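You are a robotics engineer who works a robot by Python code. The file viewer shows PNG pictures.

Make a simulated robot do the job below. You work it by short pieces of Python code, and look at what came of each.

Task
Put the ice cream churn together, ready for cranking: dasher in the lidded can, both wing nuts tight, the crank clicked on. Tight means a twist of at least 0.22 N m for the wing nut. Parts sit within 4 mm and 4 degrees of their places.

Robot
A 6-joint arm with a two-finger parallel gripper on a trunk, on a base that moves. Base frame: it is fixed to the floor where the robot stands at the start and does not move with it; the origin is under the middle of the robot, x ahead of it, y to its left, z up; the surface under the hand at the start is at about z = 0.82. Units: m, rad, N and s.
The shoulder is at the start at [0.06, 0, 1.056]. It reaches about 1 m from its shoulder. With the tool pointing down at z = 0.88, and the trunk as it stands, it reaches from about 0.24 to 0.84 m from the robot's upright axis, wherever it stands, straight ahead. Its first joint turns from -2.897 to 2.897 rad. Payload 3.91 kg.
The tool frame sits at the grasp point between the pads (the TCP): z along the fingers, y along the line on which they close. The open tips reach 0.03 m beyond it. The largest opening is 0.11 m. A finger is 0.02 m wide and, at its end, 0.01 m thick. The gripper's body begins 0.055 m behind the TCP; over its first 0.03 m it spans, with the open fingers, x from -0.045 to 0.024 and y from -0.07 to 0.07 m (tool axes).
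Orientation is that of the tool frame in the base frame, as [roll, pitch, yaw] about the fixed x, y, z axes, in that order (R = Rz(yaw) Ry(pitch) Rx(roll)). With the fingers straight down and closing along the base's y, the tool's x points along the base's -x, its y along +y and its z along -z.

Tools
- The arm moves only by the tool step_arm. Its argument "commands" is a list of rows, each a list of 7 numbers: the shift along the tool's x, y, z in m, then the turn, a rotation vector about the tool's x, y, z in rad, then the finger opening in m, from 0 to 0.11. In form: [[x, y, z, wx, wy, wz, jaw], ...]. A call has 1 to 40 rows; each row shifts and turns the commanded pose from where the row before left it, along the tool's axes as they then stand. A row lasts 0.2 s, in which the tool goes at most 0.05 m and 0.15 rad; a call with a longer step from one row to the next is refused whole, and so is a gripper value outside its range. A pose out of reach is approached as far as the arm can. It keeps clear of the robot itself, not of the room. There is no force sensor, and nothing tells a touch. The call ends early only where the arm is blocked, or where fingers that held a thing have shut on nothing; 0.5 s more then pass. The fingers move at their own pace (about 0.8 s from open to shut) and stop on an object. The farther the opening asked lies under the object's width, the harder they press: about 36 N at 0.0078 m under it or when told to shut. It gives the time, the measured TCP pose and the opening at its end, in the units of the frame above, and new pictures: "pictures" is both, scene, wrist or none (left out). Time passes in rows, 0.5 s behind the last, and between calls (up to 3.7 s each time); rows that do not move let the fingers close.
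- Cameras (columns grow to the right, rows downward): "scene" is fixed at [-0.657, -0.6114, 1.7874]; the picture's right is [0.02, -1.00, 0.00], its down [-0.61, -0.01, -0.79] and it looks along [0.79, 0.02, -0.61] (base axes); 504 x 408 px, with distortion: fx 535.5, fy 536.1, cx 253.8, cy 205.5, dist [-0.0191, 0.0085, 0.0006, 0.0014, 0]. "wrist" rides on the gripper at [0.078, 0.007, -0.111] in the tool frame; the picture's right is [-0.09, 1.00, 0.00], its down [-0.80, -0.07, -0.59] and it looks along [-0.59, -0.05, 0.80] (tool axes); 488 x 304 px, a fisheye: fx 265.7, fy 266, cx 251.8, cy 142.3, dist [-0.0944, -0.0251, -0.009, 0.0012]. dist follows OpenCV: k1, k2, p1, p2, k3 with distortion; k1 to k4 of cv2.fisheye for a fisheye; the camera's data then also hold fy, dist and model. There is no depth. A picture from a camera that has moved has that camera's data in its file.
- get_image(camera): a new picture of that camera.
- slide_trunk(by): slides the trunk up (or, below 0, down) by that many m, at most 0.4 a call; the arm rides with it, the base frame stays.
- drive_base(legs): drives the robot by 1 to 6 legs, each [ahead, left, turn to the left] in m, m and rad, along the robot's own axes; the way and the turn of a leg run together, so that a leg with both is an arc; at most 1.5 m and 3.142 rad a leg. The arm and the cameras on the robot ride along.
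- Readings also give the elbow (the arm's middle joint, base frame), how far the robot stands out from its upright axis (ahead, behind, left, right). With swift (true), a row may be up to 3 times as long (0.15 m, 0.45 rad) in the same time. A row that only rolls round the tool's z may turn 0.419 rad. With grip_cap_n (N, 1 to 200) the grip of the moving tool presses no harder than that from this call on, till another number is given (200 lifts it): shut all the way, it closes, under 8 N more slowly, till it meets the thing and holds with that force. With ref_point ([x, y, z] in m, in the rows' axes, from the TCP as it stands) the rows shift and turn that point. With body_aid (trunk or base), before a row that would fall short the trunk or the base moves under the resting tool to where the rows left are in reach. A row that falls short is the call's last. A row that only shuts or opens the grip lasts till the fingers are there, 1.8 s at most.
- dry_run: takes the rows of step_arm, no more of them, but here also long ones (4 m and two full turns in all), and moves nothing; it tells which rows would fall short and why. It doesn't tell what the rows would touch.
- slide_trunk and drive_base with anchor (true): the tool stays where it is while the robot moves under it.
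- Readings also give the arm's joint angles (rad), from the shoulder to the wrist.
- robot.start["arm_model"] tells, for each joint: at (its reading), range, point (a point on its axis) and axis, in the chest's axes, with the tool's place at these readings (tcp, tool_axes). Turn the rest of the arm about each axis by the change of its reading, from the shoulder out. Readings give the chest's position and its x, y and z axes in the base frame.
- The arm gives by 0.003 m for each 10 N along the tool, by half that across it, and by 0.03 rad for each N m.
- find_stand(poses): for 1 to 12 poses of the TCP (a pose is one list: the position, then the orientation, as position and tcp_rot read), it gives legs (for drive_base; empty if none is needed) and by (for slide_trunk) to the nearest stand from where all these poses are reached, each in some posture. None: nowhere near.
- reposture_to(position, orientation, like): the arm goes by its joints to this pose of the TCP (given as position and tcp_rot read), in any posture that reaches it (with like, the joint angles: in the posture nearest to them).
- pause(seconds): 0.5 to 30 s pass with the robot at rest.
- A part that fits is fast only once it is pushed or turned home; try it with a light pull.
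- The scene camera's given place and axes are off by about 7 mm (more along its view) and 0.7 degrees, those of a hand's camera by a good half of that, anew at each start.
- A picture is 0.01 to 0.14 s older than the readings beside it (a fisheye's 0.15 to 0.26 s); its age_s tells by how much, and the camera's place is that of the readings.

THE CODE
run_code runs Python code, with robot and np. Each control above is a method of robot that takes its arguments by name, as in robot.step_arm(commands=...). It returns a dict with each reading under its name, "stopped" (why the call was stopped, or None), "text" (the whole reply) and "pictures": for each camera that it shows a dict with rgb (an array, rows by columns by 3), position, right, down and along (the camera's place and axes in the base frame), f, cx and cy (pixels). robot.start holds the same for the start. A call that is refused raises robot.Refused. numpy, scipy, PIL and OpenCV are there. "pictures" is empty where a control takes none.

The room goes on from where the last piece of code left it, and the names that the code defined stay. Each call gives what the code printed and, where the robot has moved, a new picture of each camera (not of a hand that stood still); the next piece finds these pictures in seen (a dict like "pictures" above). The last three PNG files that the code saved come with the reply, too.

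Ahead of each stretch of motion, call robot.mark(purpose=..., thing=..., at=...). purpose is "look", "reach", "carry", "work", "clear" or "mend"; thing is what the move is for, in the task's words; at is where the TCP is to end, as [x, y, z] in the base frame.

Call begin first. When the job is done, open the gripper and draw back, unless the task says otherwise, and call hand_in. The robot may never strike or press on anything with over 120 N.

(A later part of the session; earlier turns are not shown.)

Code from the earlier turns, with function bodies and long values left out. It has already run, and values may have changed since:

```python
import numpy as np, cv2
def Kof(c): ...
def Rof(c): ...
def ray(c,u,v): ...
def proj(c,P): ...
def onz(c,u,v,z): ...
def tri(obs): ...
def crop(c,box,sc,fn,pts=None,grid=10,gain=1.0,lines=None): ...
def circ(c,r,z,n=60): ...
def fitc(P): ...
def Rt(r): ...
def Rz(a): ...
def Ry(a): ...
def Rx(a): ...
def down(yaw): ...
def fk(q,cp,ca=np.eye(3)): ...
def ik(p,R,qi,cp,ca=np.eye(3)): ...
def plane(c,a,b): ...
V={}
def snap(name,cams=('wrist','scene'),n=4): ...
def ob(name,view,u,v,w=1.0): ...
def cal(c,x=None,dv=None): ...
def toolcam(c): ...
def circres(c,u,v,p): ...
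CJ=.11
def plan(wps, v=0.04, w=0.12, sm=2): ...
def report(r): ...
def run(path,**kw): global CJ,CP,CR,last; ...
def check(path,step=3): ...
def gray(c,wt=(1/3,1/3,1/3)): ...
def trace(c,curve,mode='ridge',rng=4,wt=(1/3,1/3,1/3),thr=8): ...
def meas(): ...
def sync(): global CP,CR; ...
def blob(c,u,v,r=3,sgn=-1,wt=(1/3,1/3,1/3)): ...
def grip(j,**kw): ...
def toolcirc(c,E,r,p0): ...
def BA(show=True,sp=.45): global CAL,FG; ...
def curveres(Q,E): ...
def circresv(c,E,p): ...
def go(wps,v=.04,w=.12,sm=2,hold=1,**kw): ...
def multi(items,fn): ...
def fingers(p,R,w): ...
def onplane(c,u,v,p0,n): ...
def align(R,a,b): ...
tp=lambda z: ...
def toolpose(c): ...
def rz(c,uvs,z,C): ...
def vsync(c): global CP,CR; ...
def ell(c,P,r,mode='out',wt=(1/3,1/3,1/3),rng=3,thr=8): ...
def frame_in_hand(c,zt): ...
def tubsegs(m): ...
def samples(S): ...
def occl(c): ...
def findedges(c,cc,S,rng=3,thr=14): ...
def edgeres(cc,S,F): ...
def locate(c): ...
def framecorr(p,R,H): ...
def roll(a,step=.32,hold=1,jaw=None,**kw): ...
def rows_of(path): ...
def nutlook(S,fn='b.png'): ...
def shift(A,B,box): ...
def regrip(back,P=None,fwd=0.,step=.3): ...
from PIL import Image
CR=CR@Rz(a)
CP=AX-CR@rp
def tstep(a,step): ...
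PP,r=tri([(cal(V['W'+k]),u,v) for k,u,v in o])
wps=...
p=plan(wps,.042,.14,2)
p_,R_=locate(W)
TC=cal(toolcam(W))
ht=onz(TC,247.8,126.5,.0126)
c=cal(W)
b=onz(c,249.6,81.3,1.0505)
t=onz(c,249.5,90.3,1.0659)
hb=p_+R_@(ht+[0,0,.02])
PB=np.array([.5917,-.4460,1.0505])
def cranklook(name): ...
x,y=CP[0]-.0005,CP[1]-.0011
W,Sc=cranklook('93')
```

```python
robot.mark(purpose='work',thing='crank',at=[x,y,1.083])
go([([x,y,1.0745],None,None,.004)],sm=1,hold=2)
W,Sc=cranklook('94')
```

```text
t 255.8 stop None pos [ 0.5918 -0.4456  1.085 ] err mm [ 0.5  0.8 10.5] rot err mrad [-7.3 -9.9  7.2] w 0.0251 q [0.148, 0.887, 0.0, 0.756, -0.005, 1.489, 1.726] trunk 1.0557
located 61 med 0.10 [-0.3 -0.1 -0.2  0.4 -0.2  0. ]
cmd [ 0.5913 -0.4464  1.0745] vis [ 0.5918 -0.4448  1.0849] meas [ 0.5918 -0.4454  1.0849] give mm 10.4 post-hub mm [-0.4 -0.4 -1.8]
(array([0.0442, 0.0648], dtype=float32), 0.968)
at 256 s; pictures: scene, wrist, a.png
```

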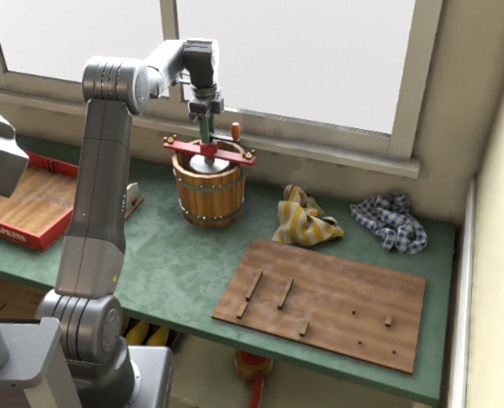

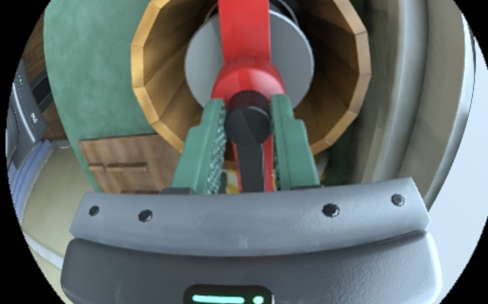

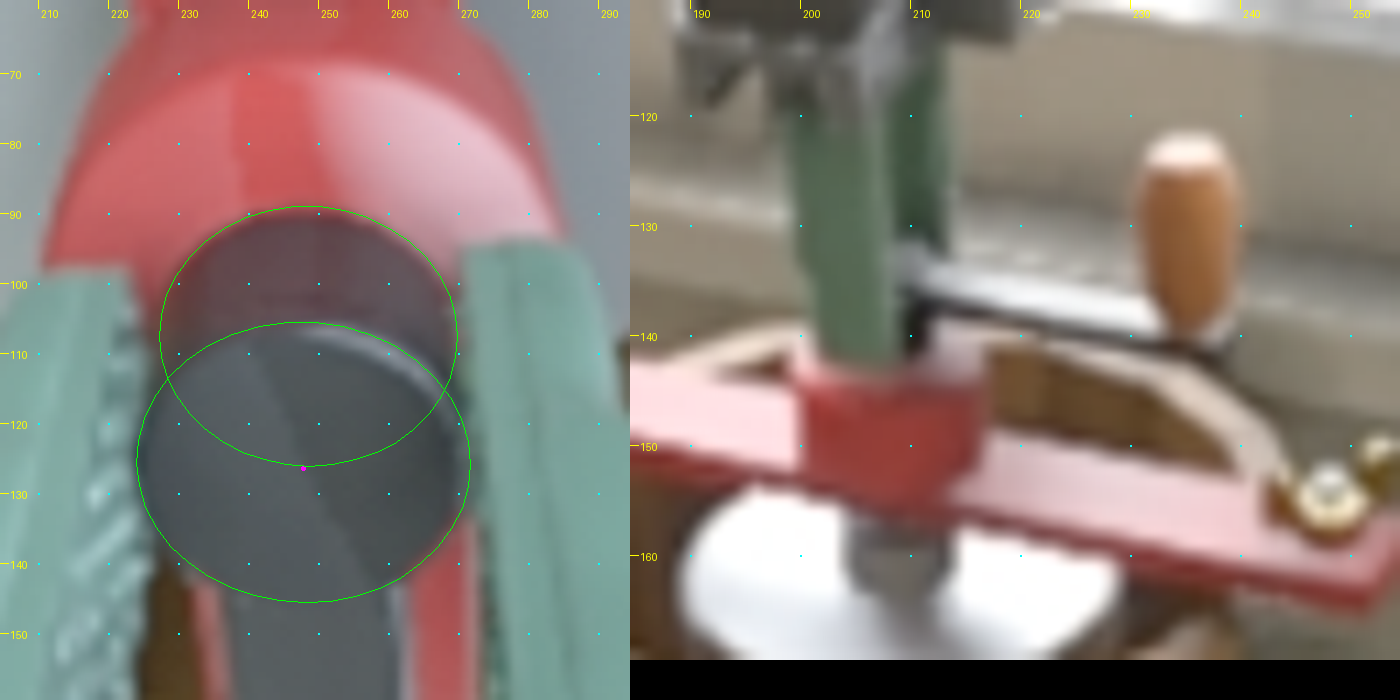

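```python
robot.mark(purpose='work',thing='crank',at=[x,y,1.087])
go([([x,y,1.0872],None,None,.005)],sm=1,hold=2)
W,Sc=cranklook('95')
for k in('93','95'):
    print(k,'housing',shift(V['W94'],V['W'+k],(212,55,285,85)),'hub',shift(V['W94'],V['W'+k],(240,100,268,120)),'knob',shift(V['S94'],V['S'+k],(229,119,242,137)))
```

```text
t 257.1 stop None pos [ 0.5919 -0.4456  1.085 ] err mm [ 0.6  0.8 -2.2] rot err mrad [-6.7 -7.9  7.1] w 0.0251 q [0.148, 0.881, 0.0, 0.763, -0.005, 1.487, 1.726] trunk 1.0561
located 61 med 0.10 [-0.2 -0.1 -0.2  0.4 -0.3 -0.1]
cmd [ 0.5913 -0.4464  1.0872] vis [ 0.5919 -0.4448  1.0849] meas [ 0.5919 -0.4454  1.0849] give mm -2.3 post-hub mm [-0.4 -0.4 -1.8]
(array([0.0417, 0.0685], dtype=float32), 0.969)
93 housing (array([ 0.1252, -4.7624], dtype=float32), 0.992) hub (array([-0.0439,  0.0317], dtype=float32), 0.993) knob (array([ 0.2383, -2.1968], dtype=float32), 0.957)
95 housing (array([0.0552, 0.0145], dtype=float32), 0.999) hub (array([0.0003, 0.0048], dtype=float32), 0.999) knob (array([-0.0051, -0.0121], dtype=float32), 1.0)
at 257 s; pictures: scene, wrist, a.png
```

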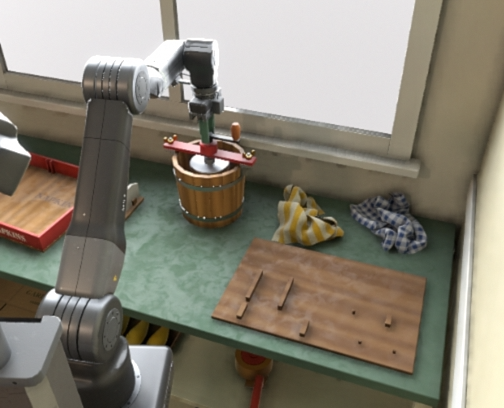

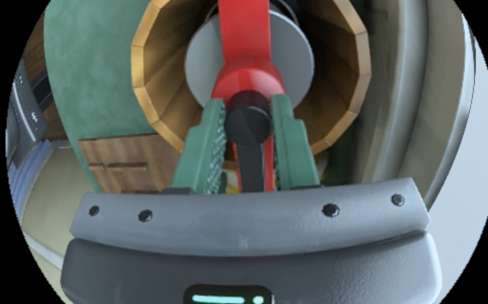

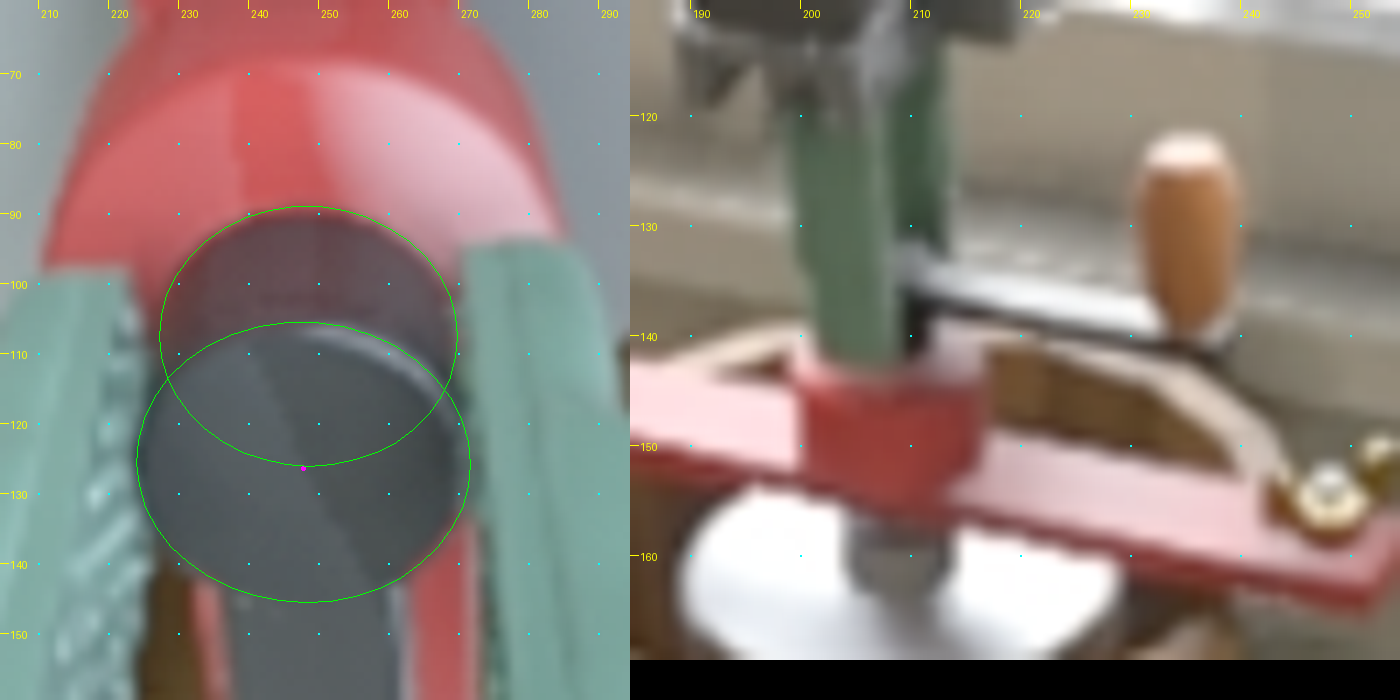

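```python
items=[]
for k,(u,v) in zip(('72','74','81','67'),[(419.3,117.8),(441.5,147.5),(47,97.3),(436,16.2)]):
    c=cal(V['W'+k]);T=onz(c,u,v,1.0659);u,v=int(u),int(v)
    L=[circ(T,.0042,1.0659,30),circ(T,.0055,1.0523,30),circ(T,.0055,1.0493,30)]
    items.append((c,(u-24,v-26,u+20,v+12),14,dict(lines=L,gain=1.1)))
multi(items[:2],'a.png');multi(items[2:],'b.png')
```

```text
at 257 s; pictures: a.png, b.png
```

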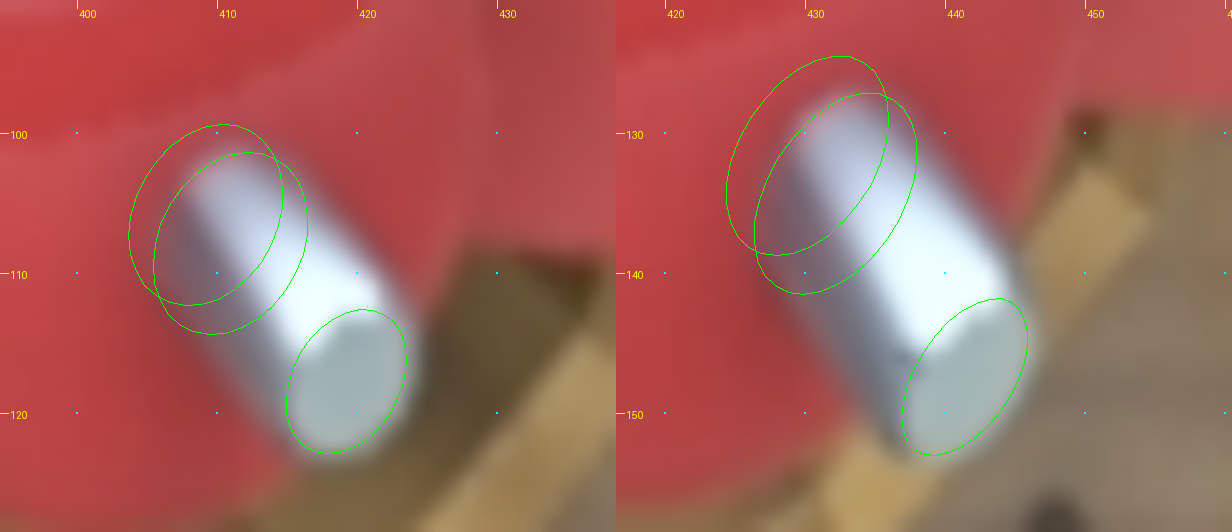

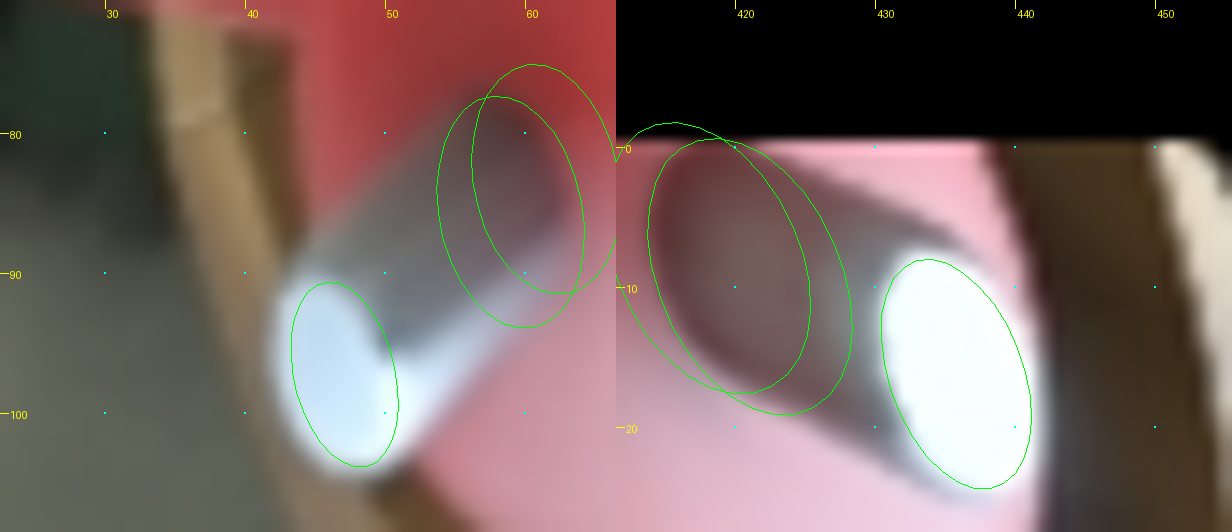

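```python
E=[.53,-.425,1.23]
robot.mark(purpose='clear',thing='crank',at=E)
P0=np.array([x,y,1.0852]);head=[(P0,CR,CJ),(P0,CR,.06)]
sv=(CP,CJ);CP,CJ=P0,.06
tail=plan([([x,y,1.15],None,.07,.025),(E,None,.08,.035)],.04,.12,2);CP,CJ=sv
run(head+tail+[tail[-1]]*2)
W,Sc=snap('96');p_,R_=locate(W)
c=cal(W);T=np.array([.5918,-.4458,1.0723])
crop(c,(180,0,400,170),5,'a.png',lines=[circ(T,.0127,T[2],40)],gain=1.3,grid=0)
crop(cal(Sc),(150,105,270,235),8,'b.png',gain=1.2,grid=0)
print(shift(V['S32'],Sc,(175,170,245,228)),shift(V['S94'],Sc,(229,119,242,137)))
```

```text
t 260.1 stop None pos [ 0.5284 -0.4244  1.2301] err mm [-1.6  0.6  0.1] rot err mrad [-5.5 -4.1 -2.9] w 0.0803 q [0.129, 0.668, 0.0, 0.735, -0.005, 1.731, 1.751] trunk 1.0556
located 68 med 0.11 [ 0.5 -1.6 -0.2  3.1  1.   0.2]
(array([0.0372, 0.0497], dtype=float32), 0.967) (array([-0.0128,  0.0892], dtype=float32), 0.991)
at 260 s; pictures: scene, wrist, a.png, b.png
```

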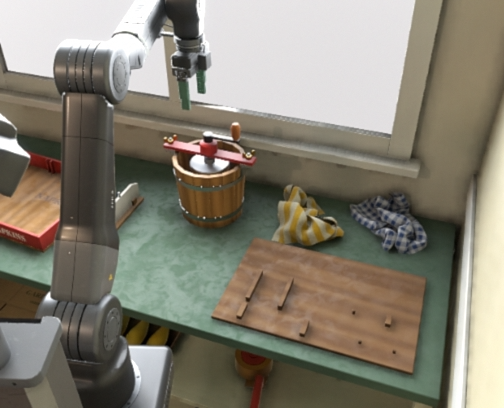

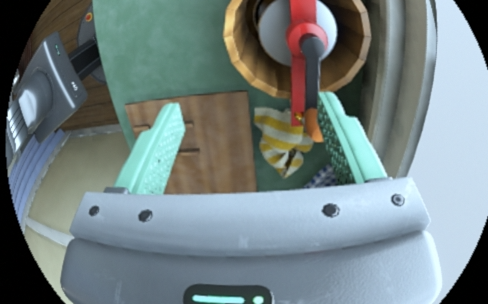

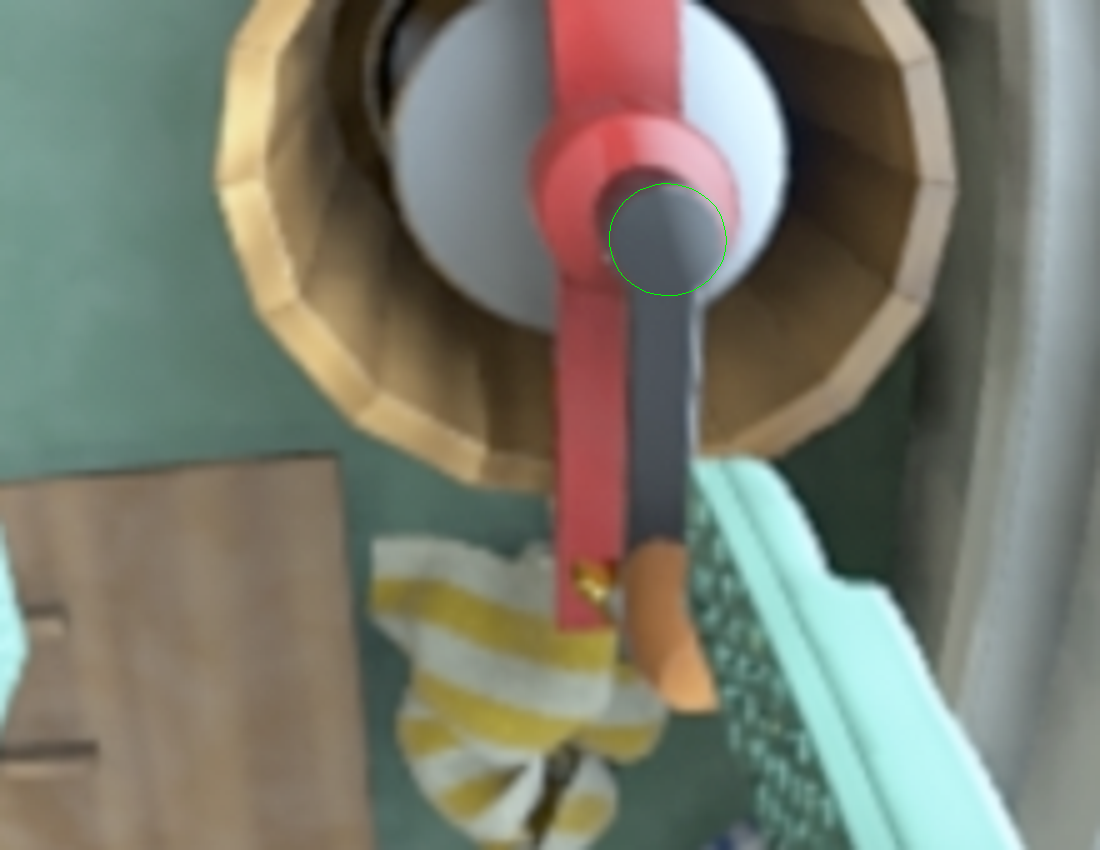

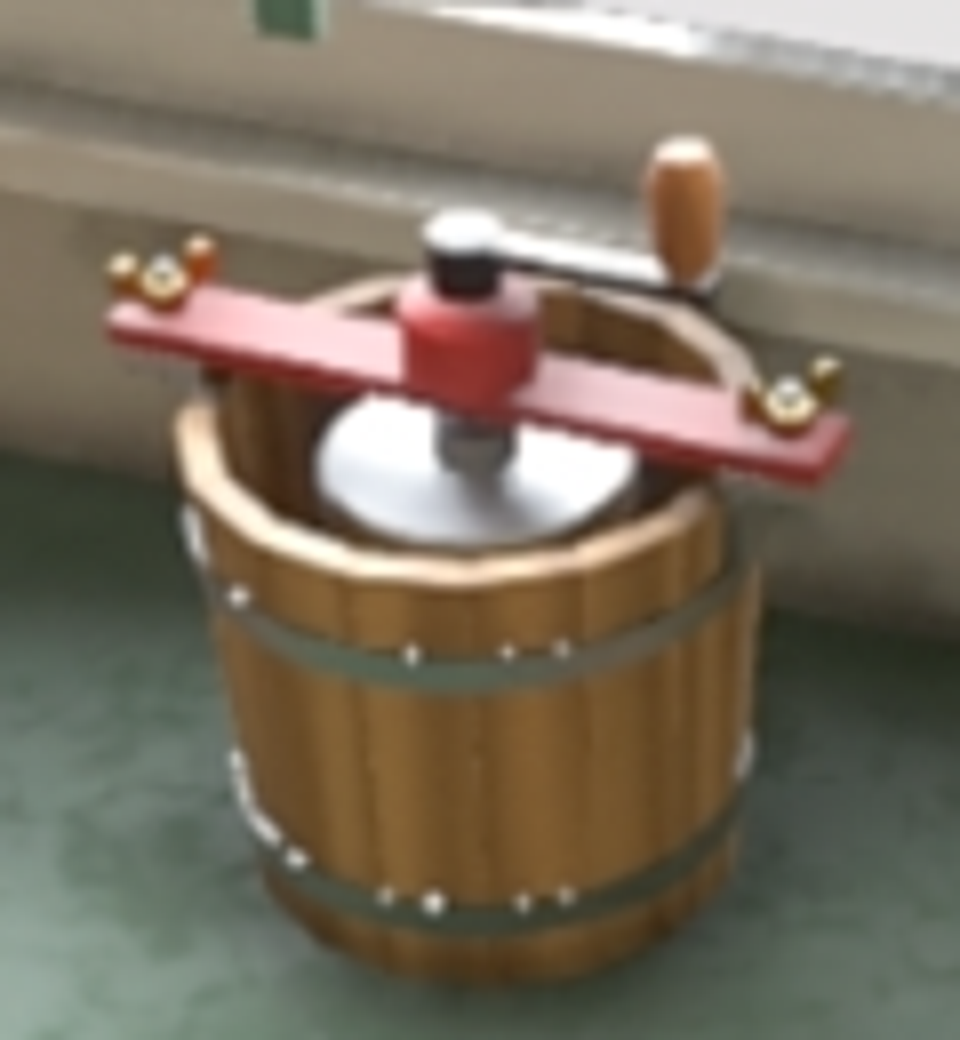

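```python
A=robot.start['pictures']['scene']['rgb'];Bq=Sc['rgb']
Image.fromarray(np.hstack([A,Bq])).resize((1512,612),Image.LANCZOS).save('a.png')
S0=dict(rgb=A)
for n,b in dict(tub=(178,185,243,228),yellow=(270,185,345,240),blue=(350,190,428,255),board=(400,270,432,375)).items():
    try: print(n,shift(S0,Sc,b))
    except Exception as e: print(n,'hidden')
```

```text
tub (array([ 0.0112, -0.065 ], dtype=float32), 0.765)
yellow (array([-0.3378,  0.0037], dtype=float32), 0.723)
blue (array([-0.0083, -0.0115], dtype=float32), 0.997)
board (array([-0.0115, -0.1095], dtype=float32), 0.583)
at 260 s; pictures: a.png
```

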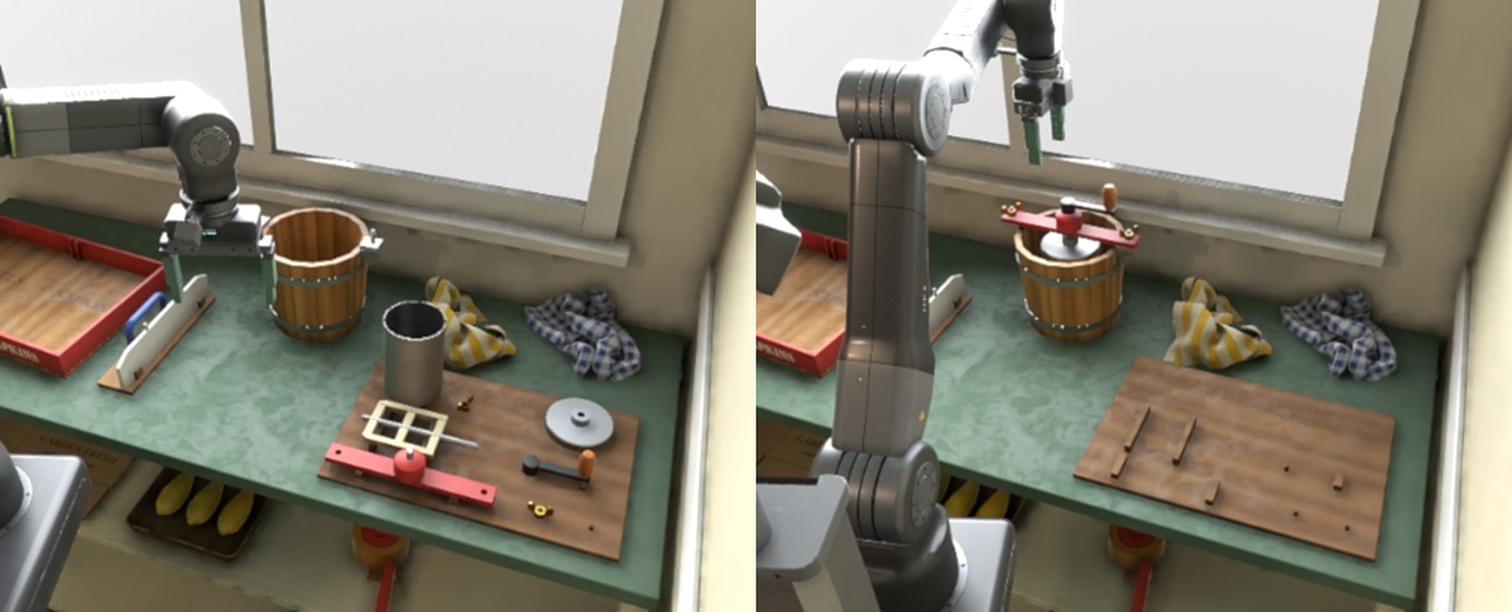

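Request:
hand_in()

```text
Handed in.
```

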